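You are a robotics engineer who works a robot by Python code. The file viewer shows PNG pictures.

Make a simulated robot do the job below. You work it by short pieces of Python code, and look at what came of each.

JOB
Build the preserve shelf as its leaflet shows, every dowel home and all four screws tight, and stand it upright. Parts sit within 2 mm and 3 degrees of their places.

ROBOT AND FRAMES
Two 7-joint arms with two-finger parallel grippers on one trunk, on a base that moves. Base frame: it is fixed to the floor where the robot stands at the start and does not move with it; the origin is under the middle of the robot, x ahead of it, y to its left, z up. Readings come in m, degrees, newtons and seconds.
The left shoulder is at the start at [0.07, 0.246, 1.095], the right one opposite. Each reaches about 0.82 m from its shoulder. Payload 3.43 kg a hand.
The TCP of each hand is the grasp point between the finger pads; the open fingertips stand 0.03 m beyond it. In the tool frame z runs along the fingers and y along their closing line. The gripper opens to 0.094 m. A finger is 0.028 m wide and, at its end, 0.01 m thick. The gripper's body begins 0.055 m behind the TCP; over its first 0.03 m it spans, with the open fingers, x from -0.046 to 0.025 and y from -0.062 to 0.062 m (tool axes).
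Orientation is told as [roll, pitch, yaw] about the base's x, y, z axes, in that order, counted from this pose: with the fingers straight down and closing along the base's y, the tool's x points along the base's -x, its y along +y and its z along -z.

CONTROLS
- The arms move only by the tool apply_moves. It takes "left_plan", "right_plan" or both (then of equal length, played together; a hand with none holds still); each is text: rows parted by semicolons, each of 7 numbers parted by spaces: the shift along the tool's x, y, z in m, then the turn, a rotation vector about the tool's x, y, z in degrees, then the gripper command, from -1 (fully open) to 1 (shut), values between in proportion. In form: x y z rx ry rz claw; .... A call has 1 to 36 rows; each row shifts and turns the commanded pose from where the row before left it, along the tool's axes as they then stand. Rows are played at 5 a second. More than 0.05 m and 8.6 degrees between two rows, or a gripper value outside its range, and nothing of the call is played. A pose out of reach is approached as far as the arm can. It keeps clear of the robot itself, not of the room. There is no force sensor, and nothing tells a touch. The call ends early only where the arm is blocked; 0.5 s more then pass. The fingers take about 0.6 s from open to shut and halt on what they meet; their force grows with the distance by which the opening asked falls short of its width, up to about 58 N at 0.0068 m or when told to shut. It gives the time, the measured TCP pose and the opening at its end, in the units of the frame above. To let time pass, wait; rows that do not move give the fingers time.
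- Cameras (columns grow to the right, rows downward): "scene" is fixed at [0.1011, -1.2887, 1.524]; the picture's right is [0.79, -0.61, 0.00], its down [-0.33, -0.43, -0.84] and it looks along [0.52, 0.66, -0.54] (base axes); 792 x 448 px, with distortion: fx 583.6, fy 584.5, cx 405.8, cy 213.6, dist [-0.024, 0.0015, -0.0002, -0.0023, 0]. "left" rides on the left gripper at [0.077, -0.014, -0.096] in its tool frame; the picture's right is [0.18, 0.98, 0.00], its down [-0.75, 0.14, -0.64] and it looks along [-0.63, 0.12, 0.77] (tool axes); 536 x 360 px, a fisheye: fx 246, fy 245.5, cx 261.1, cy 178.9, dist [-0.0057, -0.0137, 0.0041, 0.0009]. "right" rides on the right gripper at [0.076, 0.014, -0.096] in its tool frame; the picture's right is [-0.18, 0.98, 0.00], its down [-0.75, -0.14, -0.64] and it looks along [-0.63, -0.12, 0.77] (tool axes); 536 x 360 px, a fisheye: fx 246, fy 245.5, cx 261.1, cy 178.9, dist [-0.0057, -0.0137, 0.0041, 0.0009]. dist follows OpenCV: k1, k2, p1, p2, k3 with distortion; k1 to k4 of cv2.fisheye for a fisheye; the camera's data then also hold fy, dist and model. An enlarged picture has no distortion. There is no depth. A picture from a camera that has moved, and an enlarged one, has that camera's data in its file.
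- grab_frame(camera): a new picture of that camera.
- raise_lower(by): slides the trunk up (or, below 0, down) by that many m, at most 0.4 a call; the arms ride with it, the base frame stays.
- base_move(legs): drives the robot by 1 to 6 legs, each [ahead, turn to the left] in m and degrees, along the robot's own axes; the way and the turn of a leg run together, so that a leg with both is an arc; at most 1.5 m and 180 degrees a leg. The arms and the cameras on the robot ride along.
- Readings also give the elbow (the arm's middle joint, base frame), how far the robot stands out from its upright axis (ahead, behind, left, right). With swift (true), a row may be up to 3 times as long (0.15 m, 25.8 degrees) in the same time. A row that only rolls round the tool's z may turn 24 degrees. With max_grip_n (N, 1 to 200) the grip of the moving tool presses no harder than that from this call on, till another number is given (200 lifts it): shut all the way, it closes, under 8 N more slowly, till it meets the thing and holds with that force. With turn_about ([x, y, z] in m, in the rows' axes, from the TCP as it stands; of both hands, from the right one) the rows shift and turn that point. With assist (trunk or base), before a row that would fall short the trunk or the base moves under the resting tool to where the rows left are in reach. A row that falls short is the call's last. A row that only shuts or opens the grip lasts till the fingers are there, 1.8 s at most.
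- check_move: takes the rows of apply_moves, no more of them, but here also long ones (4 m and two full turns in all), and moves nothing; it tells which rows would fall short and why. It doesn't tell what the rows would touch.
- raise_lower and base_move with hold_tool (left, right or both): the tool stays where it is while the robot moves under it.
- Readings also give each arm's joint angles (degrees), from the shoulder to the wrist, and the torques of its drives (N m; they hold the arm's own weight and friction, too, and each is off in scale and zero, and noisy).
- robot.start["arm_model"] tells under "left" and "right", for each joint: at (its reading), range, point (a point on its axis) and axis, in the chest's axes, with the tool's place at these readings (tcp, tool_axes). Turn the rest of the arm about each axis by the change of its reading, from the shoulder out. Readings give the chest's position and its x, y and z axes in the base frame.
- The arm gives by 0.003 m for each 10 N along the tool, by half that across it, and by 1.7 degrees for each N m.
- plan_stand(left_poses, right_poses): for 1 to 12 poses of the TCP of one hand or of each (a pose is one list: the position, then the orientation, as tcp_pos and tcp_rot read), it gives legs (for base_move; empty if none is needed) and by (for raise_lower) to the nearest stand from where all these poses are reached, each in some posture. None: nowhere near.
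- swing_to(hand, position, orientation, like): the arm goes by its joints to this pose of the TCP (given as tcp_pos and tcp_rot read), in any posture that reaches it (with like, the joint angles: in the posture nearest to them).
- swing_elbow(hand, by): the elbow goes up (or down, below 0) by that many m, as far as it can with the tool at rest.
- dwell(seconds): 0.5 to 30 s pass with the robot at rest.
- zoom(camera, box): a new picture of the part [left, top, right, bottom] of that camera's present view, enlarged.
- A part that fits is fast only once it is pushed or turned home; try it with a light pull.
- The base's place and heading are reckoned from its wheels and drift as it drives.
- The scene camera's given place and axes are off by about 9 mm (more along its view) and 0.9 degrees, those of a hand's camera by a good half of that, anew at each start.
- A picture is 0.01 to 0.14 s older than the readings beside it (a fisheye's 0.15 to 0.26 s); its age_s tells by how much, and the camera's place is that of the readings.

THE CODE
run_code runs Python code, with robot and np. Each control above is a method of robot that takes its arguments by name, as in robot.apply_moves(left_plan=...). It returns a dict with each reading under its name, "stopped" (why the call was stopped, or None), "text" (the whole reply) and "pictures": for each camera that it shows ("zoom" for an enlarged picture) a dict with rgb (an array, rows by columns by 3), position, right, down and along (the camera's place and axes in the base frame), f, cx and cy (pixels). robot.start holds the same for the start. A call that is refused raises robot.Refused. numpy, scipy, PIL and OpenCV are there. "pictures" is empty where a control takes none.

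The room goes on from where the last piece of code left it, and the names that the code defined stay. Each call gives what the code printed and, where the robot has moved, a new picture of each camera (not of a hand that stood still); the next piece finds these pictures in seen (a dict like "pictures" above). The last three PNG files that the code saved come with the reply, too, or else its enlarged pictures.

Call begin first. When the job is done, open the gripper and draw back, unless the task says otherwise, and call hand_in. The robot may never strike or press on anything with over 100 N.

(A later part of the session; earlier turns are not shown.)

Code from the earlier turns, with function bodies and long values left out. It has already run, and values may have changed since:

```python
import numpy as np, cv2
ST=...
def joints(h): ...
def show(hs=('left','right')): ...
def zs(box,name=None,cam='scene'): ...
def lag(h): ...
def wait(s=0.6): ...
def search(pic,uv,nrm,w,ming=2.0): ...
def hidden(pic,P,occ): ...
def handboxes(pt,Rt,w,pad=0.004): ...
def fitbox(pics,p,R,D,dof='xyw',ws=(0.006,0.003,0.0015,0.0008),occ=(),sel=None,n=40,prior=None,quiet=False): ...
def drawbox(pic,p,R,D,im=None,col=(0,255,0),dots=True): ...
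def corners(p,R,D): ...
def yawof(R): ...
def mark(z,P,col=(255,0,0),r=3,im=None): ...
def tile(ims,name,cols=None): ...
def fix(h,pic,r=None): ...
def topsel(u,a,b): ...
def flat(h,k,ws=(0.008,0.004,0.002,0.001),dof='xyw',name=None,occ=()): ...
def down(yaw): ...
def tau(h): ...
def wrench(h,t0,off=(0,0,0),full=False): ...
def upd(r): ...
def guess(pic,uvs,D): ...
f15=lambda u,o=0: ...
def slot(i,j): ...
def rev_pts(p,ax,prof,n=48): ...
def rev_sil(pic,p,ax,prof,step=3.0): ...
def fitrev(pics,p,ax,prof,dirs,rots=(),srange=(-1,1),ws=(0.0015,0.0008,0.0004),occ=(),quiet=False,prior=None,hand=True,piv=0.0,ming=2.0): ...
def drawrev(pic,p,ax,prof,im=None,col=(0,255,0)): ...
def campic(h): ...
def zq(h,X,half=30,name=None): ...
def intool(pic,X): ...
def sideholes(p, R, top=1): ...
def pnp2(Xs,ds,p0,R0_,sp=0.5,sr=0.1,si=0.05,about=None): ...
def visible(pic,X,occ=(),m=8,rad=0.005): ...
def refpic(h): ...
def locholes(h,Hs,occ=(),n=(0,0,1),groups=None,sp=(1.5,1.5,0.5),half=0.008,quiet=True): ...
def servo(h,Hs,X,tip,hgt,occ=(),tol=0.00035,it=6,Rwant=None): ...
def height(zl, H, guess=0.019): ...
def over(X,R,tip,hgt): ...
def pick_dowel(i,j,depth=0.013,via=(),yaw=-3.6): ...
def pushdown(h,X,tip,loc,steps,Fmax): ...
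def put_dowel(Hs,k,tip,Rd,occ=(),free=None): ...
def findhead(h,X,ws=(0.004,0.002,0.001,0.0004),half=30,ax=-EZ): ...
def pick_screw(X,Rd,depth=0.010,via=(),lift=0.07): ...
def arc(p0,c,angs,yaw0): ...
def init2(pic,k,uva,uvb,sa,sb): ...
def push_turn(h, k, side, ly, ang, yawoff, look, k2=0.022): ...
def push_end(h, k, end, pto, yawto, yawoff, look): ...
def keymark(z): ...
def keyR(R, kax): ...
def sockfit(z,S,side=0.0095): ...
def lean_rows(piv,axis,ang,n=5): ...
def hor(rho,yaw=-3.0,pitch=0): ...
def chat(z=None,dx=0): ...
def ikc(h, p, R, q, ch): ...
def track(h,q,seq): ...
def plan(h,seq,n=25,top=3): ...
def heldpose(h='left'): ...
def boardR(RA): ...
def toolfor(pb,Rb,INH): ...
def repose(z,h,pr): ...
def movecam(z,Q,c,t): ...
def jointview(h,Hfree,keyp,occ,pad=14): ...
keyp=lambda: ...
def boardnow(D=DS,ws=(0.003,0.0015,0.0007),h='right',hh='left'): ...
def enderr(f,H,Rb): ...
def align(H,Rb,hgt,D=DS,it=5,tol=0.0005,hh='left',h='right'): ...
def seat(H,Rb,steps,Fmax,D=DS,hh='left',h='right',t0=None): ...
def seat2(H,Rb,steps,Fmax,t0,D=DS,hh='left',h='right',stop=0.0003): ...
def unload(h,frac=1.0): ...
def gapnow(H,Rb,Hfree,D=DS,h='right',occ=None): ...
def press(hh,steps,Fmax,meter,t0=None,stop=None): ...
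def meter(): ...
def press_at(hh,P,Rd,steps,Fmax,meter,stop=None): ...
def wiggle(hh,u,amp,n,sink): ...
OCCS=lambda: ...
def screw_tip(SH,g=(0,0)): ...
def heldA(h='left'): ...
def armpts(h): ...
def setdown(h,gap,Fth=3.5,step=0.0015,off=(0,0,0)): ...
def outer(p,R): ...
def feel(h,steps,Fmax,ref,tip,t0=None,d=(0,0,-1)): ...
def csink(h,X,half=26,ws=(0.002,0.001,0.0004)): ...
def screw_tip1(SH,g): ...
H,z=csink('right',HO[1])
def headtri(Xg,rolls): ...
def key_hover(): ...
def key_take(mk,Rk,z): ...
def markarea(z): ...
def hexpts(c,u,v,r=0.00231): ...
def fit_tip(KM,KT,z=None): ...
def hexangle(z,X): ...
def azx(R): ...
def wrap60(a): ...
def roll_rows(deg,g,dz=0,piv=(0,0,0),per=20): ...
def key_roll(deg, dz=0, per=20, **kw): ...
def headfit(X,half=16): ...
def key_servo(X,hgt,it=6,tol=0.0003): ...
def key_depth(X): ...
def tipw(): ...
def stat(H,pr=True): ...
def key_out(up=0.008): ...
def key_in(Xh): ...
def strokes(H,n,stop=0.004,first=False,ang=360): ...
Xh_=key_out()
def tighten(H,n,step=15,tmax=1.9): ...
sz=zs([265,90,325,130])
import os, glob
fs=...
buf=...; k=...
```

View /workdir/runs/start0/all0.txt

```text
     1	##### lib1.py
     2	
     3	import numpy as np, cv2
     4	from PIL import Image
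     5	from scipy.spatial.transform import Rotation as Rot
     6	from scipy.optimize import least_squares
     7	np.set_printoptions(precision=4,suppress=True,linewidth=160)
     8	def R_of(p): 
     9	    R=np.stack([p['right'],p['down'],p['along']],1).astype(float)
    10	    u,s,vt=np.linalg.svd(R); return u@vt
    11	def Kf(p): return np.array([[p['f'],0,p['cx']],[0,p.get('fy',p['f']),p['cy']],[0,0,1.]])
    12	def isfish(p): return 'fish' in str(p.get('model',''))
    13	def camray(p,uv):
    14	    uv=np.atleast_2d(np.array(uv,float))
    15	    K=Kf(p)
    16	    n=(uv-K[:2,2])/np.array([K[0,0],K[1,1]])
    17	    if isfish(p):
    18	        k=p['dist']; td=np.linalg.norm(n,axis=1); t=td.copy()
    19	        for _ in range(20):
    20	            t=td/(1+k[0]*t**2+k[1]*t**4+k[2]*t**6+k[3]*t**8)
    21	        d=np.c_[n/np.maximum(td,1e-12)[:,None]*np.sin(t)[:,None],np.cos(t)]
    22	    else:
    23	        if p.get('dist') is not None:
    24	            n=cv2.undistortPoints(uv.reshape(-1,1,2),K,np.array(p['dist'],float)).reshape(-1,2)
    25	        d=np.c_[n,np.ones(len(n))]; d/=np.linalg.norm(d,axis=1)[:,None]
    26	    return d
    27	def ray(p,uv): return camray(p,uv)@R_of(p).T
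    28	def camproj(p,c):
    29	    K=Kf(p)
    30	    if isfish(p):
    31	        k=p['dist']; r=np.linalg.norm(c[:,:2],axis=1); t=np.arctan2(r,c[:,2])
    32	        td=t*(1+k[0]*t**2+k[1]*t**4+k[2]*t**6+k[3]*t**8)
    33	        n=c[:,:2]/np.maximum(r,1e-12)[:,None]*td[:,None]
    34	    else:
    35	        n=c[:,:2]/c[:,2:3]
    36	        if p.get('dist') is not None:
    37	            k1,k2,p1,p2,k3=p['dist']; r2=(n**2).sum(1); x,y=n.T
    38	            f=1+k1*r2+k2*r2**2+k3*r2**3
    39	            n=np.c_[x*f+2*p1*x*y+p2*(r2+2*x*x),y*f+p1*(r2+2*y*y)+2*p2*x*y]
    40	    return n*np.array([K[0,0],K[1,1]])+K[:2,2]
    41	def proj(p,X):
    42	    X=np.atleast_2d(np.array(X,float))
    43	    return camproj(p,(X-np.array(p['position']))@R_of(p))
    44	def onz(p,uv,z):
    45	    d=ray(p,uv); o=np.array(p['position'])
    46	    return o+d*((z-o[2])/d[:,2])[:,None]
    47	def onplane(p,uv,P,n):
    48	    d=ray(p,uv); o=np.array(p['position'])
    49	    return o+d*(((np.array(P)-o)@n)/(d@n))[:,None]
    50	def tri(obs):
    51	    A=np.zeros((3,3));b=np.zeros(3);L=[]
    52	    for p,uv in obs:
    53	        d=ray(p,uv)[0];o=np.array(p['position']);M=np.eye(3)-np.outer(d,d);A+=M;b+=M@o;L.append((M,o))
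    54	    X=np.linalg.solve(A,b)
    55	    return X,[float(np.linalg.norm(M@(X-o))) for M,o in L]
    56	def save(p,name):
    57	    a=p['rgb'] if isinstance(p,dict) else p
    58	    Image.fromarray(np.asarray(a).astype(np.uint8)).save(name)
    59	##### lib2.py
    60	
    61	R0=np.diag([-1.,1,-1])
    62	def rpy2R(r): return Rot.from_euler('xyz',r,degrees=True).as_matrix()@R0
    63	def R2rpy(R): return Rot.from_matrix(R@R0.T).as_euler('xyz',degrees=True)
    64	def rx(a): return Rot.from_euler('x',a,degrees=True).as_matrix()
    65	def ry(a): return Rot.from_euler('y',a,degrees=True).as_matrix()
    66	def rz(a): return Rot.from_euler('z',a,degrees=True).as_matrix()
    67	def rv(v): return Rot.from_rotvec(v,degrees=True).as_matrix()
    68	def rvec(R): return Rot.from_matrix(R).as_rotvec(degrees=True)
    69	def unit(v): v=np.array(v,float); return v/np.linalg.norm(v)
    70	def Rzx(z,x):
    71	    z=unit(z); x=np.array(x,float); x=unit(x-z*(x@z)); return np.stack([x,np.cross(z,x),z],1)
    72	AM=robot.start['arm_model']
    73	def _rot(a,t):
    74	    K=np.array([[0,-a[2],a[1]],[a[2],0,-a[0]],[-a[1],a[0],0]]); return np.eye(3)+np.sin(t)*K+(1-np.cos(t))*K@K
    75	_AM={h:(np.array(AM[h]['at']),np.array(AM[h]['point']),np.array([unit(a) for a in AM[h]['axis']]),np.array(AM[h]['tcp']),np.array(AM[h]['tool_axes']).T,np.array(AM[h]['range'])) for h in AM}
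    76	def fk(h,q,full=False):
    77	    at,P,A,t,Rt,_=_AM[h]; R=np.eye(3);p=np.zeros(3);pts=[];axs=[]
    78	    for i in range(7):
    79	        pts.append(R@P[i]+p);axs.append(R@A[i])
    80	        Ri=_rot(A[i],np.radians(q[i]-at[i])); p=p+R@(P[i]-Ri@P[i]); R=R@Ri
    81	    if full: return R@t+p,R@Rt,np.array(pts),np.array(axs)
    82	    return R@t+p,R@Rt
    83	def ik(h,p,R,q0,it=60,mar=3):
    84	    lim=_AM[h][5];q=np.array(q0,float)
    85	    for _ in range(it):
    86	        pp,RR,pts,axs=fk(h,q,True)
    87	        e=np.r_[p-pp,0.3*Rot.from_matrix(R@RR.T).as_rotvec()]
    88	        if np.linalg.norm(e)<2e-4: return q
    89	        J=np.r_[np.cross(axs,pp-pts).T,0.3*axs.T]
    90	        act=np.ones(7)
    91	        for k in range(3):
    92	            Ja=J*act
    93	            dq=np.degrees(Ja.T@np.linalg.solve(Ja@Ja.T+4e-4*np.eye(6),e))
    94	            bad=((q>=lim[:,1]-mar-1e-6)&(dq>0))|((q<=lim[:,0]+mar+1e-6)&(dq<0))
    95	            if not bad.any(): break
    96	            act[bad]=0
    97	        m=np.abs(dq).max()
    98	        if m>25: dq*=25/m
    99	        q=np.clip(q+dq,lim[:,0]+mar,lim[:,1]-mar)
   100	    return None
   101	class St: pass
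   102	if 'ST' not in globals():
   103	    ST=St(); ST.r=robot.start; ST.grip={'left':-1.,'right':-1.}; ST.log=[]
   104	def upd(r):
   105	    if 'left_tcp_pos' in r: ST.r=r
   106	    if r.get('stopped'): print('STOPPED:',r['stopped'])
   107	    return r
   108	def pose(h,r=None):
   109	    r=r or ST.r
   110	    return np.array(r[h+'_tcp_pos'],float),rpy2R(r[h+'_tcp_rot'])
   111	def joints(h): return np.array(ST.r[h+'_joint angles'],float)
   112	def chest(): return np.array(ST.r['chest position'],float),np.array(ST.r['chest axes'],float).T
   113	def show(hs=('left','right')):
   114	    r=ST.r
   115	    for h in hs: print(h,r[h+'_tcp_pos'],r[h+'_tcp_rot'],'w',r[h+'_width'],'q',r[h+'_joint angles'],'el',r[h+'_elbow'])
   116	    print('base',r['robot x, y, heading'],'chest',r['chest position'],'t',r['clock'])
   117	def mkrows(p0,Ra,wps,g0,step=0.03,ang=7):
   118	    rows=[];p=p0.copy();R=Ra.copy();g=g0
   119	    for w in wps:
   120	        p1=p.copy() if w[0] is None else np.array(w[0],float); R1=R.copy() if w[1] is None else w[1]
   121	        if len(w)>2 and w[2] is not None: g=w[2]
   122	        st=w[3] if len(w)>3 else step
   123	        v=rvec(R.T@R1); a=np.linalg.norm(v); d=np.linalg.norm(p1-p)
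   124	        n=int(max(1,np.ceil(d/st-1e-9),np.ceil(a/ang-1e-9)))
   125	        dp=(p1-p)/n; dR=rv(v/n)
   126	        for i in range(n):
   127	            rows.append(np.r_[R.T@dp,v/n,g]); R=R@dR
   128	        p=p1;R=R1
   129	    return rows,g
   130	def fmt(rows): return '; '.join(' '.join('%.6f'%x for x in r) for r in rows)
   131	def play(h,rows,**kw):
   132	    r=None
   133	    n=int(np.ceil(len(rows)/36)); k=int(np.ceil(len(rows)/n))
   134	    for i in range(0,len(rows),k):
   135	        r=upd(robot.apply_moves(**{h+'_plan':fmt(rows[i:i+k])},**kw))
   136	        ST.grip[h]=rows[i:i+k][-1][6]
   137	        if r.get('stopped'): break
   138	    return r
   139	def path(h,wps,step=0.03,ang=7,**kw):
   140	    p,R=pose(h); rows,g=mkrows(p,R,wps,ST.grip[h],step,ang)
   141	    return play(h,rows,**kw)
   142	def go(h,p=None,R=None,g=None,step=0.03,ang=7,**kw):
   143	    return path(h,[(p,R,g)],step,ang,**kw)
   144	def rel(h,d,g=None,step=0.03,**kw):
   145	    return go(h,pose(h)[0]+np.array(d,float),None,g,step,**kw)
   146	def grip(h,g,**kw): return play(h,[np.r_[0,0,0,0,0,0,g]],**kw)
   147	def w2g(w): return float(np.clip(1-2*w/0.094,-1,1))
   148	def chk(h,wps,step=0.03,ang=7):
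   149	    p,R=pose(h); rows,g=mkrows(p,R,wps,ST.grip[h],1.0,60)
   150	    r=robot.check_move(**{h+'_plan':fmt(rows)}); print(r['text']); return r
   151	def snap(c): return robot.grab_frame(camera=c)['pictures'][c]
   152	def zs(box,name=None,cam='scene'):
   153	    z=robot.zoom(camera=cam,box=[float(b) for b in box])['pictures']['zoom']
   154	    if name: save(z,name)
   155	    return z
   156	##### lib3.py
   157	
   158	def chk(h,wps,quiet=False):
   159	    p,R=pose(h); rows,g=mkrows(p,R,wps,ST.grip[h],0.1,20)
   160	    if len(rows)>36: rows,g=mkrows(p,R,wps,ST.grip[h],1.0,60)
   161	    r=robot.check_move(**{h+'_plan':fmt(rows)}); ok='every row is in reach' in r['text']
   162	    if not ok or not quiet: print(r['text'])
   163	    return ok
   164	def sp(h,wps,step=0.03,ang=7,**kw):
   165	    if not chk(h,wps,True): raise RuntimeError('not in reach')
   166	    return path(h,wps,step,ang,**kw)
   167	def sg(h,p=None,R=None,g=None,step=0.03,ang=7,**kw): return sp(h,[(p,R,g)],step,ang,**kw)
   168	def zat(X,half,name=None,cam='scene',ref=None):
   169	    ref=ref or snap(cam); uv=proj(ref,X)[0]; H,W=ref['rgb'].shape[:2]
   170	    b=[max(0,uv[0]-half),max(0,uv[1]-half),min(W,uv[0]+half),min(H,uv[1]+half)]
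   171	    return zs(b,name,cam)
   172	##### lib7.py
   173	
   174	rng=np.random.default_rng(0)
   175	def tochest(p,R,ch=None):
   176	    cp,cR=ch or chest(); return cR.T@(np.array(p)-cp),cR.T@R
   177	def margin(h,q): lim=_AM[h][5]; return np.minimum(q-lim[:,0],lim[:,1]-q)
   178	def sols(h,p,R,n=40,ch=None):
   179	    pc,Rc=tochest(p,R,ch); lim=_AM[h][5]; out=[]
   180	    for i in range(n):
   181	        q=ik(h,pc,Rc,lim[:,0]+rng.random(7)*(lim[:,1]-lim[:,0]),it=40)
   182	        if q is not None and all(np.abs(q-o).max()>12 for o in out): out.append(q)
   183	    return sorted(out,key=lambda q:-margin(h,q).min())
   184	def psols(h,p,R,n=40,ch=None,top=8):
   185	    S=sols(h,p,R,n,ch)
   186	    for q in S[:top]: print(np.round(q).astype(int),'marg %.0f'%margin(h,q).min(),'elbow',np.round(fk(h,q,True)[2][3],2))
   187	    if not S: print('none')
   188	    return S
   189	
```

View /workdir/runs/start0/all1.txt

```text
     1	##### lib8.py
     2	
     3	import itertools
     4	def box_edges(D):
     5	    E=[]
     6	    for ax in range(3):
     7	        o=[i for i in range(3) if i!=ax]
     8	        for s1,s2 in itertools.product((-1,1),(-1,1)):
     9	            a=np.zeros(3);a[o[0]]=s1;a[o[1]]=s2;b=a.copy();a[ax]=-1;b[ax]=1
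    10	            n1=np.zeros(3);n1[o[0]]=s1;n2=np.zeros(3);n2[o[1]]=s2
    11	            E.append((a,b,n1,n2))
    12	    return E
    13	def vis_edges(pic,p,R,D,minang=0.03):
    14	    c=R.T@(np.array(pic['position'])-p); out=[]
    15	    for a,b,n1,n2 in box_edges(D):
    16	        m=(a+b)/2*D/2; v=unit(c-m); f1,f2=v@n1,v@n2
    17	        if f1>0 or f2>0: out.append((a,b,f1,f2))
    18	    return out
    19	def inimg(pic,uv,m=3):
    20	    H,W=pic['rgb'].shape[:2]; return (uv[:,0]>m)&(uv[:,0]<W-1-m)&(uv[:,1]>m)&(uv[:,1]<H-1-m)
    21	def prep(pic):
    22	    if 'blur' not in pic: pic['blur']=cv2.GaussianBlur(np.asarray(pic['rgb']).astype(np.float32),(0,0),max(0.7,pic['f']/2500))
    23	    return pic['blur']
    24	def search(pic,uv,nrm,w,ming=2.0):
    25	    im=prep(pic); t=np.arange(-w-1,w+1.01,0.25); tg=np.c_[-nrm[:,1],nrm[:,0]]
    26	    pr=0
    27	    for k in (-2,-1,0,1,2):
    28	        xs=uv[:,0:1]+nrm[:,0:1]*t+k*tg[:,0:1]; ys=uv[:,1:2]+nrm[:,1:2]*t+k*tg[:,1:2]
    29	        pr=pr+cv2.remap(im,xs.astype(np.float32),ys.astype(np.float32),cv2.INTER_LINEAR,borderMode=cv2.BORDER_REPLICATE)/5
    30	    g=np.linalg.norm(ndi.gaussian_filter1d(pr,2.0,axis=1,order=1),axis=2)*4
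    31	    sc=g*np.exp(-0.5*(t/(0.9*w))**2); pk=np.zeros_like(g,bool); pk[:,1:-1]=(g[:,1:-1]>=g[:,:-2])&(g[:,1:-1]>g[:,2:])
    32	    sc=sc*pk; i=np.clip(sc.argmax(1),1,len(t)-2); r=np.arange(len(uv)); a,b,c=g[r,i-1],g[r,i],g[r,i+1]
    33	    off=t[i]+0.25*np.clip(0.5*(a-c)/np.minimum(a-2*b+c,-1e-9),-1,1)
    34	    return off,(b>ming)&(sc[r,i]>0),b
    35	def hidden(pic,P,occ):
    36	    o=np.array(pic['position']); hid=np.zeros(len(P),bool)
    37	    for (p,R,D) in occ:
    38	        a=R.T@(o-p); d=(P-o)@R; d=np.where(np.abs(d)<1e-12,1e-12,d)
    39	        t1=(-np.array(D)/2-a)/d; t2=(np.array(D)/2-a)/d
    40	        tn=np.minimum(t1,t2).max(1); tf=np.maximum(t1,t2).min(1); hid|=(tn<tf)&(tn<0.995)&(tf>0)
    41	    return hid
    42	def handboxes(pt,Rt,w,pad=0.004):
    43	    B=[(pt+Rt@np.array([0,s*(w/2+0.011),-0.013]),Rt,np.array([0.030,0.024,0.088])+2*pad) for s in (-1,1)]
    44	    B.append((pt+Rt@np.array([-0.008,0,-0.11]),Rt,np.array([0.074,0.13,0.112])+pad))
    45	    return B
    46	def fitbox(pics,p,R,D,dof='xyw',ws=(0.006,0.003,0.0015,0.0008),occ=(),sel=None,n=40,prior=None,quiet=False):
    47	    p=np.array(p,float);D=np.array(D,float); names='xyzuvwLWH'; idx=[names.index(c) for c in dof]; p_in=p.copy();R_in=R.copy()
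    48	    def app(x):
    49	        v=np.zeros(9);v[idx]=x; return p+v[:3]*1e-3,rv(v[3:6])@R,D+v[6:]*1e-3
    50	    for wm in list(ws)+[ws[-1]]:
    51	        M=[]
    52	        for pic in pics:
    53	            oc=list(occ)
    54	            if 'tp' in pic: oc+=handboxes(pic['tp'],pic['tR'],pic.get('w',0.094))
    55	            for a,b,f1,f2 in vis_edges(pic,p,R,D):
    56	                t=np.linspace(0.02,0.98,n)[:,None]; U=a+(b-a)*t
    57	                L=np.linalg.norm((b-a)*D/2)
    58	                if L<0.03: U=U[6:-6:4]
    59	                elif L>0.2: U=a+(b-a)*np.linspace(0.005,0.995,3*n)[:,None]
    60	                if sel is not None: U=U[[bool(sel(u,a,b)) for u in U]]
    61	                if len(U)==0: continue
    62	                P=p+(U*D/2)@R.T; dep=(P-pic['position'])@np.array(pic['along']); U=U[dep>0.02];P=P[dep>0.02]
    63	                if len(U)==0: continue
    64	                uv=proj(pic,P); tg=proj(pic,P+R@unit(b-a)*1e-4)-uv; tg/=np.linalg.norm(tg,axis=1)[:,None]; nr=np.c_[-tg[:,1],tg[:,0]]
    65	                ok=inimg(pic,uv)&~hidden(pic,P,oc)
    66	                if ok.sum()==0: continue
    67	                U,P,uv,nr=U[ok],P[ok],uv[ok],nr[ok]
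    68	                sc=1/np.linalg.norm(camray(pic,uv+nr)-camray(pic,uv),axis=1)/np.linalg.norm(P-pic['position'],axis=1)
    69	                off,ok,g=search(pic,uv,nr,max(1.5,wm*np.median(sc)))
    70	                if ok.sum(): M.append((pic,U[ok],(uv+nr*off[:,None])[ok],nr[ok],sc[ok]))
    71	        def res(x):
    72	            pp,RR,DD=app(x); E=[((proj(pic,pp+(U*DD/2)@RR.T)-q)*nr).sum(1)/sc*1000 for pic,U,q,nr,sc in M]
    73	            if prior is not None: E.append(np.r_[(pp-p_in)*1000,rvec(RR@R_in.T)]/np.array(prior)*0.2)
    74	            return np.concatenate(E)
    75	        s=least_squares(res,np.zeros(len(idx)),loss='cauchy',f_scale=wm*1000/4); p,R,D=app(s.x)
    76	    e=s.fun; inl=np.abs(e)<0.3
    77	    try: sd=np.sqrt(np.diag(np.linalg.inv(s.jac.T@s.jac)))*max(e[inl].std(),0.05)
    78	    except Exception: sd=None
    79	    if not quiet: print('fit n=%d inl=%.2f rms=%.3f'%(len(e),inl.mean(),e[inl].std()),'sd',sd)
    80	    return p,R,D
    81	def drawbox(pic,p,R,D,im=None,col=(0,255,0),dots=True):
    82	    im=np.ascontiguousarray(pic['rgb']).copy() if im is None else im; D=np.array(D)
    83	    for a,b,f1,f2 in vis_edges(pic,p,R,D):
    84	        L=np.linalg.norm((b-a)*D/2); U=a+(b-a)*np.linspace(0,1,max(4,int(L/0.005)))[:,None]; P=p+(U*D/2)@R.T
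    85	        P=P[(P-pic['position'])@np.array(pic['along'])>0.01]
    86	        if len(P)==0: continue
    87	        for u in proj(pic,P):
    88	            if np.abs(u).max()<3000: cv2.circle(im,(int(round(u[0]*16)),int(round(u[1]*16))),14,col,-1,cv2.LINE_AA,4)
    89	    return im
    90	def corners(p,R,D): return np.array([p+R@(np.array(s)*np.array(D)/2) for s in itertools.product((-1,1),repeat=3)])
    91	def yawof(R): return float(np.degrees(np.arctan2(R[1,0],R[0,0])))
    92	def mark(z,P,col=(255,0,0),r=3,im=None):
    93	    im=np.ascontiguousarray(z['rgb']).copy() if im is None else im
    94	    for u in proj(z,P):
    95	        if np.all(np.abs(u)<5000): cv2.circle(im,(int(round(u[0]*16)),int(round(u[1]*16))),r*16,col,1,cv2.LINE_AA,4)
    96	    return im
    97	def tile(ims,name,cols=None):
    98	    cols=cols or len(ims); H=max(i.shape[0] for i in ims); W=max(i.shape[1] for i in ims); rows=int(np.ceil(len(ims)/cols))
    99	    o=np.zeros((H*rows,W*cols,3),np.uint8)
   100	    for k,i in enumerate(ims): o[k//cols*H:k//cols*H+i.shape[0],k%cols*W:k%cols*W+i.shape[1]]=i
   101	    save(o,name)
   102	_fix0=fix if '_fix0' not in globals() else _fix0
   103	def fix(h,pic,r=None):
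   104	    q=_fix0(h,pic,r)
   105	    if h!='scene': q['w']=(r or ST.r)[h+'_width']
   106	    return q
   107	##### lib9.py
   108	
   109	ZT=0.7608
   110	DS=np.array([0.13,0.328,0.016]);DR=np.array([0.07,0.328,0.016]);DA=np.array([0.13,0.30,0.016])
   111	def topsel(u,a,b): return a[2]>0 and b[2]>0
   112	def flat(h,k,ws=(0.008,0.004,0.002,0.001),dof='xyw',name=None,occ=()):
   113	    ref=snap(h); z=zpts(h,corners(*B[k]),ref,12)
   114	    B[k]=fitbox([z],*B[k],dof=dof,ws=ws,sel=topsel,occ=occ); print(k,B[k][0],'yaw %.2f'%yawof(B[k][1]),B[k][2] if 'L' in dof else '')
   115	    im=drawbox(z,*B[k])
   116	    if name: save(im,name)
   117	    return im
   118	def down(yaw): return rpy2R([0,0,yaw])
   119	##### lib10.py
   120	
   121	def tau(h): return np.array(ST.r[h+'_joint torques'],float)
   122	def wrench(h,t0,off=(0,0,0),full=False):
   123	    pp,RR,pts,axs=fk(h,joints(h),True); pp=pp+RR@np.array(off,float)
   124	    J=np.c_[np.cross(axs,pp-pts),axs]; w=np.array([.3,.3,.3,.3,1,1,1])[:,None]
   125	    d=-(tau(h)-t0)
   126	    if full: s=np.linalg.lstsq(J*w,d*w[:,0],rcond=None)[0]; return np.r_[chest()[1]@s[:3],chest()[1]@s[3:]]
   127	    return chest()[1]@np.linalg.lstsq(J[:,:3]*w,d*w[:,0],rcond=None)[0]
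   128	##### lib11.py
   129	
   130	from scipy.spatial import ConvexHull
   131	TIP=0.029
   132	def slot(i,j): return np.r_[TR['o']+rz(TR['yaw'])[:2,:2]@np.array([i,-j])*0.048,TR['zd'] if i<3 else TR['zs']]
   133	DOW=[(0.0030,0),(0.004,0.0018),(0.004,0.0282),(0.0030,0.030)]
   134	def rev_pts(p,ax,prof,n=48):
   135	    u,v=basis(ax); th=np.linspace(0,2*np.pi,n,endpoint=False)
   136	    return np.concatenate([p+np.array(ax)*s+r*(np.cos(th)[:,None]*u+np.sin(th)[:,None]*v) for r,s in prof])
   137	def rev_sil(pic,p,ax,prof,step=3.0):
   138	    P=rev_pts(p,ax,prof); uv=proj(pic,P); hv=ConvexHull(uv).vertices; out=[];nr=[]
   139	    for a,b in zip(hv,np.roll(hv,-1)):
   140	        d=uv[b]-uv[a]; L=np.linalg.norm(d); k=max(1,int(L/step))
   141	        for t in (np.arange(k)+0.5)/k: out.append(P[a]+(P[b]-P[a])*t); nr.append([d[1]/L,-d[0]/L])
   142	    return np.array(out),np.array(nr)
   143	def fitrev(pics,p,ax,prof,dirs,rots=(),srange=(-1,1),ws=(0.0015,0.0008,0.0004),occ=(),quiet=False,prior=None,hand=True,piv=0.0,ming=2.0):
   144	    p=np.array(p,float);ax=unit(ax);nd=len(dirs);dirs=np.array(dirs,float).reshape(-1,3);rots=np.array(rots,float).reshape(-1,3); tot=np.zeros(nd+len(rots))
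   145	    for wm in list(ws)+[ws[-1]]:
   146	        M=[]
   147	        for pic in pics:
   148	            oc=list(occ)+(handboxes(pic['tp'],pic['tR'],pic.get('w',0.094),0.0003) if ('tp' in pic and hand) else [])
   149	            P,nr=rev_sil(pic,p,ax,prof); uv=proj(pic,P); s=(P-p)@ax
   150	            ok=inimg(pic,uv)&(s>=srange[0])&(s<=srange[1])&~hidden(pic,P,oc); P,nr,uv=P[ok],nr[ok],uv[ok]
   151	            if len(P)==0: continue
   152	            sc=1/np.linalg.norm(camray(pic,uv+nr)-camray(pic,uv),axis=1)/np.linalg.norm(P-pic['position'],axis=1)
   153	            off,ok,g=search(pic,uv,nr,max(1.5,wm*np.median(sc)),ming)
   154	            M.append((pic,P[ok],(uv+nr*off[:,None])[ok],nr[ok],sc[ok]))
   155	        c=p+ax*piv
   156	        def tf(x): return x[:nd]@dirs*1e-3,(rv(x[nd:]@rots) if len(rots) else np.eye(3))
   157	        def res(x):
   158	            t,Q=tf(x); E=[((proj(pic,c+t+(P-c)@Q.T)-q)*nr).sum(1)/sc*1000 for pic,P,q,nr,sc in M]
   159	            if prior is not None: E.append((tot+x)/np.array(prior)*0.3)
   160	            return np.concatenate(E)
   161	        s=least_squares(res,np.zeros(nd+len(rots)),loss='cauchy',f_scale=wm*1000/4); t,Q=tf(s.x); tot+=s.x; p=c+t+Q@(p-c); ax=Q@ax
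   162	    e=s.fun; inl=np.abs(e)<0.2; ST.fit=(len(e),inl.mean())
   163	    if not quiet: print('rev n=%d inl=%.2f rms=%.3f'%(len(e),inl.mean(),e[inl].std()),'moved',tot)
   164	    return p,ax
   165	def drawrev(pic,p,ax,prof,im=None,col=(0,255,0)):
   166	    im=np.ascontiguousarray(pic['rgb']).copy() if im is None else im
   167	    for u in proj(pic,rev_sil(pic,p,ax,prof,7)[0]):
   168	        if np.abs(u).max()<3000: cv2.circle(im,(int(round(u[0]*16)),int(round(u[1]*16))),12,col,-1,cv2.LINE_AA,4)
   169	    return im
   170	def campic(h):
   171	    q=dict(robot.start['pictures'][h])
   172	    if h=='scene': return fix('scene',q)
   173	    pt,Rt=meas(h); M=MM[h]; q['tp']=pt;q['tR']=Rt; return setcam(q,pt+Rt@M[1,:3],Rt@rv(M[1,3:]))
   174	def zq(h,X,half=30,name=None): return zat(X,half,name,h,campic(h))
   175	def intool(pic,X): return pic['tR'].T@(np.array(X)-pic['tp'])
   176	EX,EY,EZ=np.eye(3)
   177	##### lib12.py
   178	
   179	def sideholes(p,R,top=1):
   180	    # A lying inside-up: local y points to the bottom end, local x to the front edge
   181	    return np.array([p+R@np.array([-b,-(a+0.018),0.008]) for a,b in SIDE])
   182	##### lib13.py
   183	
   184	def pnp2(Xs,ds,p0,R0_,sp=0.5,sr=0.1,si=0.05,about=None):
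   185	    about=p0 if about is None else about
   186	    def ap(x): Q=rv(x[3:]); return about+x[:3]*.001+Q@(p0-about),Q@R0_
   187	    def res(x):
   188	        p,R=ap(x); return np.concatenate([np.cross(R.T@(X-p),d)*1000/si for X,d in zip(Xs,ds)]+[x[:3]/sp,x[3:]/sr])
   189	    s=least_squares(res,np.zeros(6),loss='soft_l1',f_scale=3); ST.pnp=(s.x,np.abs(s.fun[:-6]).max()*si); return ap(s.x)
   190	def visible(pic,X,occ=(),m=8,rad=0.005):
   191	    P=np.array([X+rad*d for d in (EX,-EX,EY,-EY)]); c=(P-pic['position'])@R_of(pic)
   192	    if (c[:,2]<0.02).any(): return False
   193	    uv=proj(pic,P); ok=inimg(pic,uv,m)
   194	    if isfish(pic): ok&=np.linalg.norm(uv-[pic['cx'],pic['cy']],axis=1)<235
   195	    oc=list(occ)+(handboxes(pic['tp'],pic['tR'],pic.get('w',0.094),0.001) if 'tp' in pic else [])
   196	    return bool(ok.all() and not hidden(pic,P,oc).any())
   197	def refpic(h): q=campic(h); q['w']=ST.r[h+'_width'] if h!='scene' else 0; return q
   198	def locholes(h,Hs,occ=(),n=(0,0,1),groups=None,sp=(1.5,1.5,0.5),half=0.008,quiet=True):
   199	    ref=refpic(h); Hs=np.array(Hs); vis=[i for i in range(len(Hs)) if visible(ref,Hs[i],occ)]
   200	    Xs=[];ds=[];z=None;uv=proj(ref,Hs); left=list(vis); ST.zz=[]
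   201	    while left:
   202	        g=[i for i in left if np.abs(uv[i]-uv[left[0]]).max()<75]; left=[i for i in left if i not in g]
   203	        z=zpts(h,Hs[g],ref,22); ST.zz.append(z)
   204	        for i in g:
   205	            o=hole(z,Hs[i],n,half=half)
   206	            if o: Xs.append(Hs[i]);ds.append(o['d'])
   207	    if not Xs: return None
   208	    pc,Rc=pnp2(Xs,ds,z['position'],R_of(z),np.array(sp),0.1,about=z['tp'])
   209	    M=MM[h]; Rt=Rc@rv(M[1,3:]).T
   210	    if not quiet: print('holes',len(Xs),'of',len(vis),'corr',ST.pnp[0],'maxres %.2f'%ST.pnp[1])
   211	    return pc-Rt@M[1,:3],Rt
   212	def servo(h,Hs,X,tip,hgt,occ=(),tol=0.00035,it=6,Rwant=None):
   213	    for k in range(it):
   214	        pt,Rt=locholes(h,Hs,occ,quiet=k>0); e=np.array(X)+[0,0,hgt]-(pt+Rt@tip); print(' err',e*1000)
   215	        if np.linalg.norm(e[:2])<tol and abs(e[2])<0.0012: break
   216	        if k<it-1: rel(h,e*(1 if k==0 else 0.8),step=0.008,free=False,settle=0.6)
   217	    return e
   218	
```

View /workdir/runs/start0/all2.txt

```text
     1	##### lib14.py
     2	
     3	def over(X,R,tip,hgt): return np.array(X)+[0,0,hgt]-R@tip
     4	def pick_dowel(i,j,depth=0.013,via=(),yaw=-3.6):
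     5	    h='right'; X=slot(i,j); Rd=down(yaw); ST.ims=[]
     6	    sp(h,list(via)+[(X+[0,0,0.075],Rd,w2g(0.028)),(X+[0,0,TIP+0.006],None,None,0.015)],settle=0.6)
     7	    z=zq(h,X,34); p_,ax=fitrev([z],X,-EZ,DOW,[EX,EY],srange=(-1,0.014),ws=(0.004,0.002,0.001,0.0004)); ST.ims.append(drawrev(z,p_,ax,DOW))
     8	    if ST.fit[1]<0.7 or ST.fit[0]<40: tile(ST.ims,'a.png'); raise RuntimeError('dowel not found')
     9	    TR['o']=TR['o']+0.7*(p_-X)[:2]
    10	    t=intool(z,p_); rel(h,z['tR']@np.array([t[0],t[1],t[2]-(TIP-depth)]),step=0.008,settle=0.5,free=False)
    11	    z=zq(h,p_,34); p2,_=fitrev([z],p_,-EZ,DOW,[EX,EY],srange=(-1,0.014),quiet=True); t=intool(z,p2); print('dowel in tool',t*1000)
    12	    if abs(t[1])>0.0009:
    13	        rel(h,z['tR']@np.array([t[0],t[1],0])*0.8,settle=0.5,free=False)
    14	        z=zq(h,p_,34); p2,_=fitrev([z],p_,-EZ,DOW,[EX,EY],srange=(-1,0.014),quiet=True); t=intool(z,p2); print('dowel in tool',t*1000)
    15	    grip(h,1,settle=0.5); w=ST.r['right_width']
    16	    path(h,[(cmd(h)[0]+[0,0,0.016],None,None,0.006),(cmd(h)[0]+[0,0,0.07],None)],settle=0.5)
    17	    if not 0.004<ST.r['right_width']<0.008: raise RuntimeError('grip %s %s'%(w,ST.r['right_width']))
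    18	    pt,Rt=meas(h); z=zq(h,pt+Rt@[0,0,0.03],34); ST.ims.append(drawrev(z,z['tp']+z['tR']@np.array([t[0],0,t[2]]),z['tR'][:,2],DOW))
    19	    return np.array([t[0],0,t[2]+0.030])
    20	def pushdown(h,X,tip,loc,steps,Fmax):
    21	    t0=tau(h); c0=cmd(h)[0]; out=[]
    22	    for d in steps:
    23	        rel(h,[0,0,-d],step=0.002,free=False,settle=0.5)
    24	        pt,Rt=loc(); e=(pt+Rt@tip-X)*1000; F=wrench(h,t0); out.append((e,F))
    25	        print('  cmd %.1f'%((cmd(h)[0]-c0)[2]*1000),'tip',np.round(e,2),'F',np.round(F,1))
    26	        if F[2]>Fmax or ST.bad: break
    27	    return out
    28	def put_dowel(Hs,k,tip,Rd,occ=(),free=None):
    29	    h='right'; X=Hs[k]; Hv=Hs if free is None else Hs[free]; loc=lambda:locholes(h,Hv,occ)
    30	    e=servo(h,Hv,X,tip,0.002,occ,tol=0.0005,it=5)
    31	    if np.linalg.norm(e[:2])>0.001: raise RuntimeError('not aligned')
    32	    rel(h,[e[0]*.5,e[1]*.5,e[2]],free=False)
    33	    o=pushdown(h,X,tip,loc,[0.007],30)
    34	    if o[-1][0][2]>-2.2: rel(h,[0,0,0.008],free=False); raise RuntimeError('did not enter')
    35	    o=pushdown(h,X,tip,loc,[0.009,0.006],30)
    36	    l=lag(h); rel(h,-l[:3]/1000*[0,0,1],step=0.005,free=False,settle=0.5)
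    37	    grip(h,w2g(0.022),settle=0.5); rel(h,[0,0,0.022],step=0.011)
    38	    grip(h,1); go(h,X+[0,0,0.019+TIP+0.002],Rd,step=0.01,settle=0.5)
    39	    o=pushdown(h,X,np.array([0,0,TIP]),loc,[0.009,0.006],30)
    40	    l=lag(h); rel(h,[0,0,0.05],step=0.01)
    41	    return o[-1][0][2]
    42	##### lib15.py
    43	
    44	SCR=[(0.005,0),(0.005,0.0006),(0.0035,0.003),(0.0035,0.046),(0.002,0.050)]
    45	HEAD=[(0.005,0),(0.005,0.0003)]
    46	def findhead(h,X,ws=(0.004,0.002,0.001,0.0004),half=30,ax=-EZ):
    47	    z=zq(h,X,half); im,ok=patch(z,X,EX,EY,0.012,0.012,0.0001)
    48	    f=im.astype(np.float32); m=(f[...,2]>0.85*f[...,0])&(f.mean(2)>0.8*np.percentile(f.mean(2)[f[...,2]>0.85*f[...,0]],90))
    49	    a=np.arange(-50,51); k=(np.hypot(*np.meshgrid(a,a))<=50)&(np.hypot(*np.meshgrid(a,a))>=26)
    50	    sc=cv2.filter2D(m.astype(np.float32),-1,k.astype(np.float32),borderType=cv2.BORDER_CONSTANT); r,c=np.unravel_index(sc.argmax(),sc.shape)
    51	    X1=np.array(X)+[(c-120)*1e-4,(r-120)*1e-4,0]
    52	    p_,_=fitrev([z],X1,ax,HEAD,[EX,EY],ws=(0.0008,0.0004),quiet=True); print('head',np.round((p_-X)*1000,2),'score %.2f'%(sc.max()/k.sum()),ST.fit)
    53	    return p_,z
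    54	def pick_screw(X,Rd,depth=0.010,via=(),lift=0.07):
    55	    h='right'; ST.ims=[]
    56	    sp(h,list(via)+[(X+[0,0,0.075],Rd,w2g(0.028)),(X+[0,0,TIP+0.006],None,None,0.015)],settle=0.6)
    57	    p_,z=findhead(h,X); ST.ims.append(drawrev(z,p_,-EZ,HEAD))
    58	    if ST.fit[1]<0.7: tile(ST.ims,'a.png'); raise RuntimeError('screw not found')
    59	    t=intool(z,p_); rel(h,z['tR']@np.array([t[0],t[1],t[2]-(TIP-depth)]),step=0.008,settle=0.5,free=False)
    60	    for k in range(3):
    61	        p2,z=findhead(h,p_); t=intool(z,p2); print('head in tool',t*1000)
    62	        if abs(t[1])<0.0006 or k==2: break
    63	        rel(h,z['tR']@np.array([t[0],t[1],0])*0.8,settle=0.5,free=False)
    64	    grip(h,1,settle=0.5); print('w',ST.r['right_width'])
    65	    path(h,[(cmd(h)[0]+[0,0,0.03],None,None,0.006),(cmd(h)[0]+[0,0,lift],None)],settle=0.5)
    66	    pt,Rt=meas(h); z=zq(h,pt+Rt@[0,0,0.04],34); ST.ims.append(drawrev(z,z['tp']+z['tR']@np.array([t[0],0,t[2]]),z['tR'][:,2],SCR)); print('w',ST.r['right_width'])
    67	    return np.array([t[0],0,t[2]])
    68	##### lib16.py
    69	
    70	SCRT=[(0.0034,0.02),(0.0034,0.046),(0.002,0.050)]
    71	def screw_tip(SH,g=(0,0)):
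    72	    pt,Rt=meas('right'); z=zq('right',pt+Rt@(SH+[0,0,0.035]),26); R=z['tR']; best=None
    73	    for gx,gy in [g]+[(a,b) for a in (-0.004,-0.002,0.002,0.004) for b in (-0.0015,0,0.0015)]:
    74	        p_,ax=fitrev([z],z['tp']+R@SH,R@unit([gx,gy,0.05]),SCRT,[],rots=[R[:,0],R[:,1]],srange=(0.03,1),ws=(0.001,0.0005),prior=[4,4],quiet=True,ming=3)
    75	        sc=ST.fit[0]*ST.fit[1]
    76	        if best is None or sc>best[0]: best=(sc,p_,ax,ST.fit)
    77	        if ST.fit[0]>50 and ST.fit[1]>0.85: break
    78	    _,p_,ax,ft=best; ST.ims=[drawrev(z,p_,ax,SCRT)]
    79	    t=intool(z,p_+ax*0.05); print('tip in tool',t*1000,ft); return t
    80	##### lib17.py
    81	
    82	def push_turn(h,k,side,ly,ang,yawoff,look,k2=0.022):
    83	    # shut fingers on the long edge (side=+1: local +x edge) at local y=ly; the board turns by ang about its far point
    84	    p,R,D=B[k]; y0=yawof(R)
    85	    st=p+R@np.array([side*(D[0]/2+0.014+0.006),ly,0]); st[2]=ZT+0.033; ct=st-R[:,0]*side*0.006
    86	    c=p+R@np.array([0,-k2/ly,0]); n=int(np.ceil(abs(ang)/5))
    87	    w1=[(st+[0,0,0.09],down(y0+yawoff),1),(st+[0,0,0.03],None),(st,None,None,0.01)]
    88	    c3=np.r_[c[:2],ct[2]]; w2=[(ct,None)]+[(c3+rz(a)@(ct-c3),down(y0+yawoff+a)) for a in np.linspace(0,ang,n+1)[1:]]
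    89	    if not chk(h,w1+w2,True): raise RuntimeError('reach')
    90	    path(h,w1); path(h,w2,step=0.009,settle=0.5)
    91	    Q=rz(ang); B[k]=(c+Q@(p-c),Q@R,D); pe=cmd(h)[0]+B[k][1][:,0]*side*0.006
    92	    sp(h,[(pe,None),(pe+[0,0,0.04],None,None,0.015),(look[0],down(look[1]),-1)],settle=0.5)
    93	    return flat(h,k,ws=(0.025,0.015,0.008,0.004,0.002,0.001))
    94	def push_end(h,k,end,pto,yawto,yawoff,look,w=0.094):
    95	    # open fingers on the end (end=+1: local +y end); the board goes to centre pto, yaw yawto
    96	    p,R,D=B[k]; y0=yawof(R); off=np.array([0,end*(D[1]/2+0.014),0])
    97	    st=p+R@(off+[0,end*0.006,0]); st[2]=ZT+0.033; en=np.r_[pto[:2],0]+rz(yawto)@off; en[2]=st[2]
    98	    w1=[(st+[0,0,0.09],down(y0+yawoff),w2g(w)),(st+[0,0,0.03],None),(st,None,None,0.01)]; w2=[(en,down(yawto+yawoff))]
    99	    if not chk(h,w1+w2,True): raise RuntimeError('reach')
   100	    path(h,w1); path(h,w2,step=0.01,ang=3,settle=0.5)
   101	    B[k]=(np.r_[pto[:2],p[2]],rz(yawto),D); pe=cmd(h)[0]+B[k][1][:,1]*end*0.006
   102	    sp(h,[(pe,None),(pe+[0,0,0.04],None,None,0.015),(look[0],down(look[1]),-1)],settle=0.5)
   103	    return flat(h,k,ws=(0.02,0.012,0.006,0.003,0.001))
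   104	##### lib18.py
   105	
   106	def keymark(z):
   107	    f=z['rgb'].astype(np.float32); g=(f[...,1]>1.45*f[...,0])&(f[...,1]>1.15*f[...,2])&(f[...,1]>25)
   108	    g=ndi.binary_opening(g,iterations=2); lab,k=ndi.label(g); G=lab==(1+np.argmax(ndi.sum(g,lab,range(1,k+1))))
   109	    hl=ndi.binary_fill_holes(G)&~G; lab,k=ndi.label(hl)
   110	    if k==0: return None,G
   111	    m=lab==(1+np.argmax(ndi.sum(hl*f[...,0],lab,range(1,k+1)))); m=ndi.binary_dilation(m,iterations=3)
   112	    lo=np.median(f[...,0][ndi.binary_dilation(m,iterations=3)&~m]); hi=np.percentile(f[...,0][m],80)
   113	    w=np.clip((f[...,0]-lo)/(hi-lo),0,1)*m; yy,xx=np.mgrid[:w.shape[0],:w.shape[1]]
   114	    return np.array([(w*xx).sum(),(w*yy).sum()])/w.sum(),ndi.binary_fill_holes(G)
   115	##### lib19.py
   116	
   117	def hor(rho,yaw=-3.0,pitch=0): return rz(yaw)@ry(pitch)@rx(rho)@rpy2R([0,-90,0])
   118	def chat(z=None,dx=0):
   119	    c,R=chest(); c=c+R[:,0]*dx
   120	    if z is not None: c[2]=z
   121	    return c,R
   122	def ikc(h,p,R,q,ch):
   123	    # continue from q, drifting away from the joint limits
   124	    pc,Rc=tochest(p,R,ch); lim=_AM[h][5]; mid=lim.mean(1); hw=(lim[:,1]-lim[:,0])/2
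   125	    q=ik(h,pc,Rc,q,it=25,mar=1)
   126	    if q is None: return None
   127	    for _ in range(2):
   128	        pp,RR,pts,axs=fk(h,q,True); J=np.r_[np.cross(axs,pp-pts).T,axs.T]; nv=np.linalg.svd(J)[2][-1]
   129	        g=(((q-mid)/hw)**7/hw)@nv; q2=ik(h,pc,Rc,q-nv*np.clip(g*1500,-3,3),it=8,mar=1)
   130	        if q2 is not None: q=q2
   131	    return q
   132	def track(h,q,seq):
   133	    out=[];mm=999
   134	    for (p0,Ra,c0),(p1,Rb,c1) in zip(seq[:-1],seq[1:]):
   135	        v=rvec(Ra.T@Rb); n=int(max(1,np.linalg.norm(v)/12,np.linalg.norm(np.array(p1)-p0)/0.05,np.linalg.norm(c1[0]-c0[0])/0.05))+1
   136	        for t in np.arange(1,n+1)/n:
   137	            qn=ikc(h,np.array(p0)*(1-t)+np.array(p1)*t,Ra@rv(v*t),q,(c0[0]*(1-t)+c1[0]*t,c1[1]))
   138	            if qn is None or np.abs(qn-q).max()>45: return out,-1
   139	            q=qn; mm=min(mm,margin(h,q).min())
   140	        out.append(q)
   141	    return out,mm
   142	def plan(h,seq,n=25,top=3):
   143	    res=[]
   144	    for q in sols(h,seq[0][0],seq[0][1],n,seq[0][2])[:10]:
   145	        o,m=track(h,q,seq); res.append((m,len(o),q,o))
   146	    res.sort(key=lambda r:(-r[0],-r[1]))
   147	    for m,k,q,o in res[:top]: print(' marg %.0f done %d/%d'%(m,k,len(seq)-1),np.round(q).astype(int),'->',np.round(o[-1]).astype(int) if o else None)
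   148	    return res
   149	##### lib20.py
   150	
   151	def heldpose(h='left'):
   152	    pt,Rt=meas(h); return pt+Rt@INH[0],Rt@INH[1]
   153	def boardR(RA): return np.stack([RA[:,0],-EZ,np.cross(RA[:,0],-EZ)],1)
   154	def toolfor(pb,Rb,INH):
   155	    Rt=Rb@INH[1].T; return pb-Rt@INH[0],Rt
   156	def repose(z,h,pr):
   157	    pt,Rt=pr; M=MM[h]; z['tp']=pt; z['tR']=Rt; return setcam(z,pt+Rt@M[1,:3],Rt@rv(M[1,3:]))
   158	def movecam(z,Q,c,t):
   159	    z['tp']=c+t+Q@(z['tp']-c); z['tR']=Q@z['tR']; return setcam(z,c+t+Q@(z['position']-c),Q@R_of(z))
   160	##### lib21.py
   161	
   162	def csink(h,X,half=26):
   163	    z=zq(h,X,half); o=hole(z,X,half=0.012,rmin=0.0045,rmax=0.007,thr=0.87,maxrms=0.0004); return o,z
   164	def outer(p,R): return np.array([p+R@np.array([0,-(a+0.018),-0.008]) for a in (0,-0.14)])
   165	def feel(h,steps,Fmax,ref,tip,t0=None,d=(0,0,-1)):
   166	    t0=tau(h) if t0 is None else t0; ST.t0=t0
   167	    for s in steps:
   168	        rel(h,np.array(d)*s,step=0.003,free=False,settle=0.5); pt,Rt=meas(h); F=wrench(h,t0,tip)
   169	        print('  tip',np.round((pt+Rt@tip-ref)*1000,1),'F',np.round(F,1),'lag',np.round(lag(h),1))
   170	        if F[2]>Fmax or ST.bad: return True
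   171	    return False
   172	##### lib22.py
   173	
   174	KL=0.131
   175	def key_hover():
   176	    pp,Rp=PARK['pose']; sp('right',[(pp-Rp[:,2]*0.12+[0,0,0.03],Rp,w2g(0.092)),(pp-Rp[:,2]*0.045,Rp,None,0.02)],settle=0.6)
   177	    z=zq('right',pp+Rp@[0,0,0.04],75); zz=zq('right',PARK['S'],20)
   178	    p,R,D=fitbox([zz],PARK['S']-[0,0,0.0001],rz(TR['yaw']),np.array([0.018,0.018,0.0002]),dof='xy',ws=(0.005,0.003,0.001,0.0004),sel=topsel,n=120)
   179	    S=p+[0,0,0.0001]; print('socket moved',(S-PARK['S'])*1000)
   180	    ld=rz(TR['yaw'])@unit([1,-1,0]); tip=S-ld*0.0028-[0,0,0.0215]
   181	    uv,G=keymark(z); d=ray(z,uv)[0]; o=z['position']; b=(tip-o)@d; t=b-np.sqrt(b*b-((tip-o)@(tip-o)-KL**2)); mk=o+d*t
   182	    ax=unit(tip-mk); yy,xx=np.nonzero(G); P=onplane(z,np.c_[xx,yy][::20],mk+ax*0.006,ax); P-=P.mean(0); hd=np.linalg.svd(P,full_matrices=False)[2][0]
   183	    if hd@Rp[:,1]<0: hd=-hd
   184	    Rk=Rzx(ax,np.cross(hd,ax)); print('lean %.1f'%np.degrees(np.arccos(-ax[2])),'turn from parked',rvec(Rp.T@Rk))
   185	    ST.ims=[mark(z,[mk,tip]),drawbox(zz,p,R,D)]
   186	    return mk,Rk,S,z
   187	def key_take(mk,Rk,z):
   188	    corr=cmd('right')[0]-z['tp']; pg=mk-Rk[:,2]*0.005+corr
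   189	    sp('right',[(pg-Rk[:,2]*0.035,Rk),(pg,Rk,None,0.008)],settle=0.5,free=False)
   190	    grip('right',1,settle=0.5); print('w',ST.r['right_width'],np.round(lag('right'),1))
   191	    path('right',[(pg-Rk[:,2]*0.03,None,None,0.005),(pg-Rk[:,2]*0.05+[0,0,0.05],None)],settle=0.5)
   192	##### lib23.py
   193	
   194	def hexpts(c,u,v,r=0.00231): return np.array([c+r*(np.cos(a)*u+np.sin(a)*v) for a in np.radians(np.arange(30,390,60))])
   195	def fit_tip(KM,KT,z=None):
   196	    if z is None: pt,Rt=meas('right'); z=zq('right',pt+Rt@[0,0,0.12],20)
   197	    R=z['tR']; t=np.array(KT,float)
   198	    for wm in (0.002,0.001,0.0005,0.0003):
   199	        c=z['tp']+R@t; ax=R@unit(t-KM); P0=np.r_[hexpts(c,R[:,0],R[:,1]),hexpts(c-ax*0.012,R[:,0],R[:,1])]; uv=proj(z,P0); hv=ConvexHull(uv).vertices; P=[];nr=[]
   200	        for a,b in zip(hv,np.roll(hv,-1)):
   201	            if a>5 and b>5: continue
   202	            d=uv[b]-uv[a]; L=np.linalg.norm(d); k=8
   203	            for s in np.linspace(0.15,0.85,k): P.append(P0[a]+(P0[b]-P0[a])*s); nr.append([d[1]/L,-d[0]/L])
   204	        P=np.array(P);nr=np.array(nr);uv=proj(z,P); sc=z['f']/0.23; off,ok,g=search(z,uv,nr,max(2,wm*sc),0.8); q=uv+nr*off[:,None]
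   205	        s=least_squares(lambda x:(((proj(z,P+R[:,:2]@x*1e-3)-q)*nr).sum(1)/sc*1000)[ok],np.zeros(2),loss='cauchy',f_scale=wm*250); t[:2]+=s.x*1e-3
   206	    print('key tip',np.round(t*1000,2),'inl %.2f'%((np.abs(s.fun)<0.12).sum()/len(P)))
   207	    ST.tipim=mark(z,hexpts(z['tp']+R@t,R[:,0],R[:,1]),r=1); return t
   208	def hexangle(z,X):
   209	    im,ok=patch(z,X,EX,EY,0.004,0.004,0.00004); g=cv2.GaussianBlur(im.astype(np.float32),(0,0),1.5)
   210	    gx=np.gradient(g,axis=1);gy=np.gradient(g,axis=0); best=[]
   211	    for a in np.arange(0,60,1.0):
   212	        sc=0
   213	        for k in range(6):
   214	            n=np.array([np.cos(np.radians(a+60*k)),np.sin(np.radians(a+60*k))]); tg=np.array([-n[1],n[0]]); bs=0
   215	            for r in (47,49,51,53,55):
   216	                P=100+n*r+np.linspace(-24,24,13)[:,None]*tg; c=[P[:,1],P[:,0]]
   217	                v=sum(np.abs(np.mean(ndi.map_coordinates(gx[...,j],c,order=1)*n[0]+ndi.map_coordinates(gy[...,j],c,order=1)*n[1])) for j in (0,2)); bs=max(bs,v)
   218	            sc+=np.sqrt(bs)
   219	        best.append(sc)
   220	    return float(np.argmax(best))   # azimuth of a flat's normal, degrees, mod 60
   221	def azx(R): return float(np.degrees(np.arctan2(R[1,0],R[0,0])))
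   222	def wrap60(a): return (a+30)%60-30
   223	
```

View /workdir/runs/start0/all3.txt

```text
     1	##### lib24.py
     2	
     3	def roll_rows(deg,g,dz=0,piv=(0,0,0),per=20):
     4	    n=int(np.ceil(abs(deg)/per)); a=deg/n; piv=np.array(piv,float); d=piv-rz(a)@piv
     5	    return [np.r_[d[0],d[1],dz/n,0,0,a,g] for _ in range(n)]
     6	def key_roll(deg,dz=0,per=20,**kw):
     7	    # turn about the key's own axis
     8	    n=int(np.ceil(abs(deg)/per)); a=deg/n; ax=unit(KT-KM); tilt=np.degrees(np.arccos(ax[2]))
     9	    if tilt<0.3: rows=roll_rows(deg,1,dz,KT,per)
    10	    else:
    11	        n=int(np.ceil(abs(deg)/8)); a=deg/n; d=KT-rv(ax*a)@KT+ax*dz/n; rows=[np.r_[d,ax*a,1]]*n
    12	    kw.setdefault('free',False); return play('right',rows,**kw)
    13	def headfit(X,half=16):
    14	    z=zq('right',X,half); c=z['tp']+z['tR']@KT; occ=[(c-z['tR'][:,2]*0.03,z['tR'],np.array([0.0056,0.0062,0.0606]))]
    15	    p_,_=fitrev([z],X,-EZ,HEAD,[EX,EY],ws=(0.002,0.001,0.0004),quiet=True,occ=occ); return p_,z
    16	def key_servo(X,hgt,it=6,tol=0.0003):
    17	    for k in range(it):
    18	        p_,z=headfit(X); e=p_+[0,0,hgt]-(z['tp']+z['tR']@KT); print('  err',np.round(e*1000,2),ST.fit)
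    19	        if np.linalg.norm(e[:2])<tol and abs(e[2])<0.0012: break
    20	        if k<it-1: rel('right',e*(1 if k==0 else 0.7),step=0.006,free=False,settle=0.6)
    21	    ST.z=z; return e,p_
    22	##### lib25.py
    23	
    24	def key_depth(X):
    25	    p_,z=headfit(X); d=z['tR'].T@ray(z,proj(z,p_))[0]; c=intool(z,z['position']); q=c+d*((KT[0]-c[0])/d[0]); ST.z=z
    26	    return KT[2]-q[2],q[1]-KT[1]
    27	def tipw(): pt,Rt=meas('right'); return pt+Rt@KT
    28	def stat(H,pr=True):
    29	    tp=tipw(); d=key_depth(tp+[0,0,0.003])
    30	    if pr: print('  q7 %.0f tau7 %.2f head %.1f'%(joints('right')[6],tau('right')[6],(tp[2]+0.003-H[2])*1000),'lag',np.round(lag('right'),1),'depth',np.round(np.array(d)*1000,1),'Llag',np.round(lag('left'),1))
    31	    return tp[2]+0.003-H[2],d[0]
    32	def key_out(up=0.008):
    33	    l=lag('right'); key_roll(l[5]-0.5); Xh=tipw()+[0,0,0.003]
    34	    rel('right',[0,0,-l[2]/1000+up],step=0.004,free=False); return Xh
    35	def key_in(Xh):
    36	    for att in range(3):
    37	        for k in range(6):
    38	            p_,z=headfit(Xh); e=p_+[0,0,0.0012]-(z['tp']+z['tR']@KT)
    39	            if np.linalg.norm(e[:2])<0.00045 and abs(e[2])<0.0012: break
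    40	            if k<5: rel('right',e*(1 if k==0 else 0.7),step=0.006,free=False,settle=0.6)
    41	        t0=tau('right'); rel('right',[e[0]*.5,e[1]*.5,e[2]-0.0065],step=0.002,free=False,settle=0.5); d=key_depth(p_); F=wrench('right',t0,KT)[2]
    42	        if (tipw()[2]-Xh[2]>-0.0017) or d[0]<0.002:
    43	            key_roll(-5,per=3); key_roll(10,per=3); key_roll(-5,per=3,settle=0.5); d=key_depth(p_)
    44	        ok=tipw()[2]-Xh[2]<-0.0017 and d[0]>0.002
    45	        print('  in: tries %d err'%k,np.round(e*1000,2),'F %.1f dz %.1f depth %.1f'%(F,(tipw()[2]-Xh[2])*1000,d[0]*1000),ok)
    46	        if ok:
    47	            if F<7: rel('right',[0,0,-min(0.003,(9-F)/3000)],free=False)
    48	            return True
    49	        rel('right',[0,0,0.008],step=0.004,free=False,settle=0.6)
    50	    return False
    51	def strokes(H,n,stop=0.004,first=False,ang=360):
    52	    for i in range(n):
    53	        if not (first and i==0):
    54	            Xh=key_out(); key_roll(-ang,per=24,settle=0.6)
    55	            if ST.bad or not key_in(Xh): return 'fail'
    56	        hh=tipw()[2]+0.003-H[2]; a=min(ang,max(0,(hh-stop+0.001)/0.003*360))
    57	        if a>10: key_roll(a,0.0028*a/360,per=15,settle=0.5)
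    58	        hh,d=stat(H)
    59	        if ST.bad or d<0.0018: return 'slip'
    60	        if a<ang or tau('right')[6]>1.6: ST.left_ang=ang-a; return 'near'
    61	    return 'more'
    62	
```

```python
print(os.listdir('/workdir/runs/start0')[:200])
show()
```

```text
['all3.txt', 'now.json', 'lib13.py', '.link', 'lib9.py', 'lib3.py', 'all2.txt', 'leaf.png', '.new', 'lib12.py', 'lib23.py', 'lib18.py', 'a.png', 'lib4.py', '.mark', 'lib8.py', 'lib24.py', 'c.png', 'lib11.py', 'z0.png', 'lib21.py', 'map.png', '.shown', 'z1.png', 'lib10.py', 'lib6.py', 'lib15.py', 'none.png', 'all0.txt', 'lib20.py', 'lib14.py', 'lib2.py', 'printed.txt', 'lib5.py', 'lib25.py', 'lib7.py', 'pics', 'lib16.py', 'z2.png', 'lib1.py', 'all1.txt', 'lib17.py', 'lib22.py', 'lib19.py', 'b.png']
left [0.5187, -0.4293, 0.9577] [-138.3, 89.6, 35.1] w 0.0203 q [18.7, 29.6, 91.0, 116.7, -102.4, 100.5, 61.2] el [0.3191, -0.0735, 0.9984]
right [0.5384, -0.4321, 1.2362] [0.1, 0.2, 16.5] w 0.0748 q [154.5, 7.9, 54.8, 100.7, -1.4, -85.5, 66.2] el [0.354, -0.7029, 1.5039]
base [0.1519, -0.4321, -2.1] chest [0.1523, -0.4336, 1.2513] t 1138.8
at 1139 s; pictures: none, as the robot has not moved
```

```python
wait(0.5); print('now tau7',tau('right')[6],np.round(lag('right'),1),np.round(lag('left'),1))
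tighten(H,2,1.5,2.3)
```

```text
now tau7 1.88 [-2.   0.7 -7.7  0.1 -0.2 -1.2] [ 1.2  0.6 -2.4 -0.   0.3  2.9]
  +1 tau7 1.96 head -1.2 lagz -7.0 twist -1.3 Ltw 3.0 q7 67 w 0.0748
  +3 tau7 1.83 head -0.2 lagz -8.0 twist -1.6 Ltw 3.1 q7 68 w 0.0748
at 1142 s; pictures: scene
```

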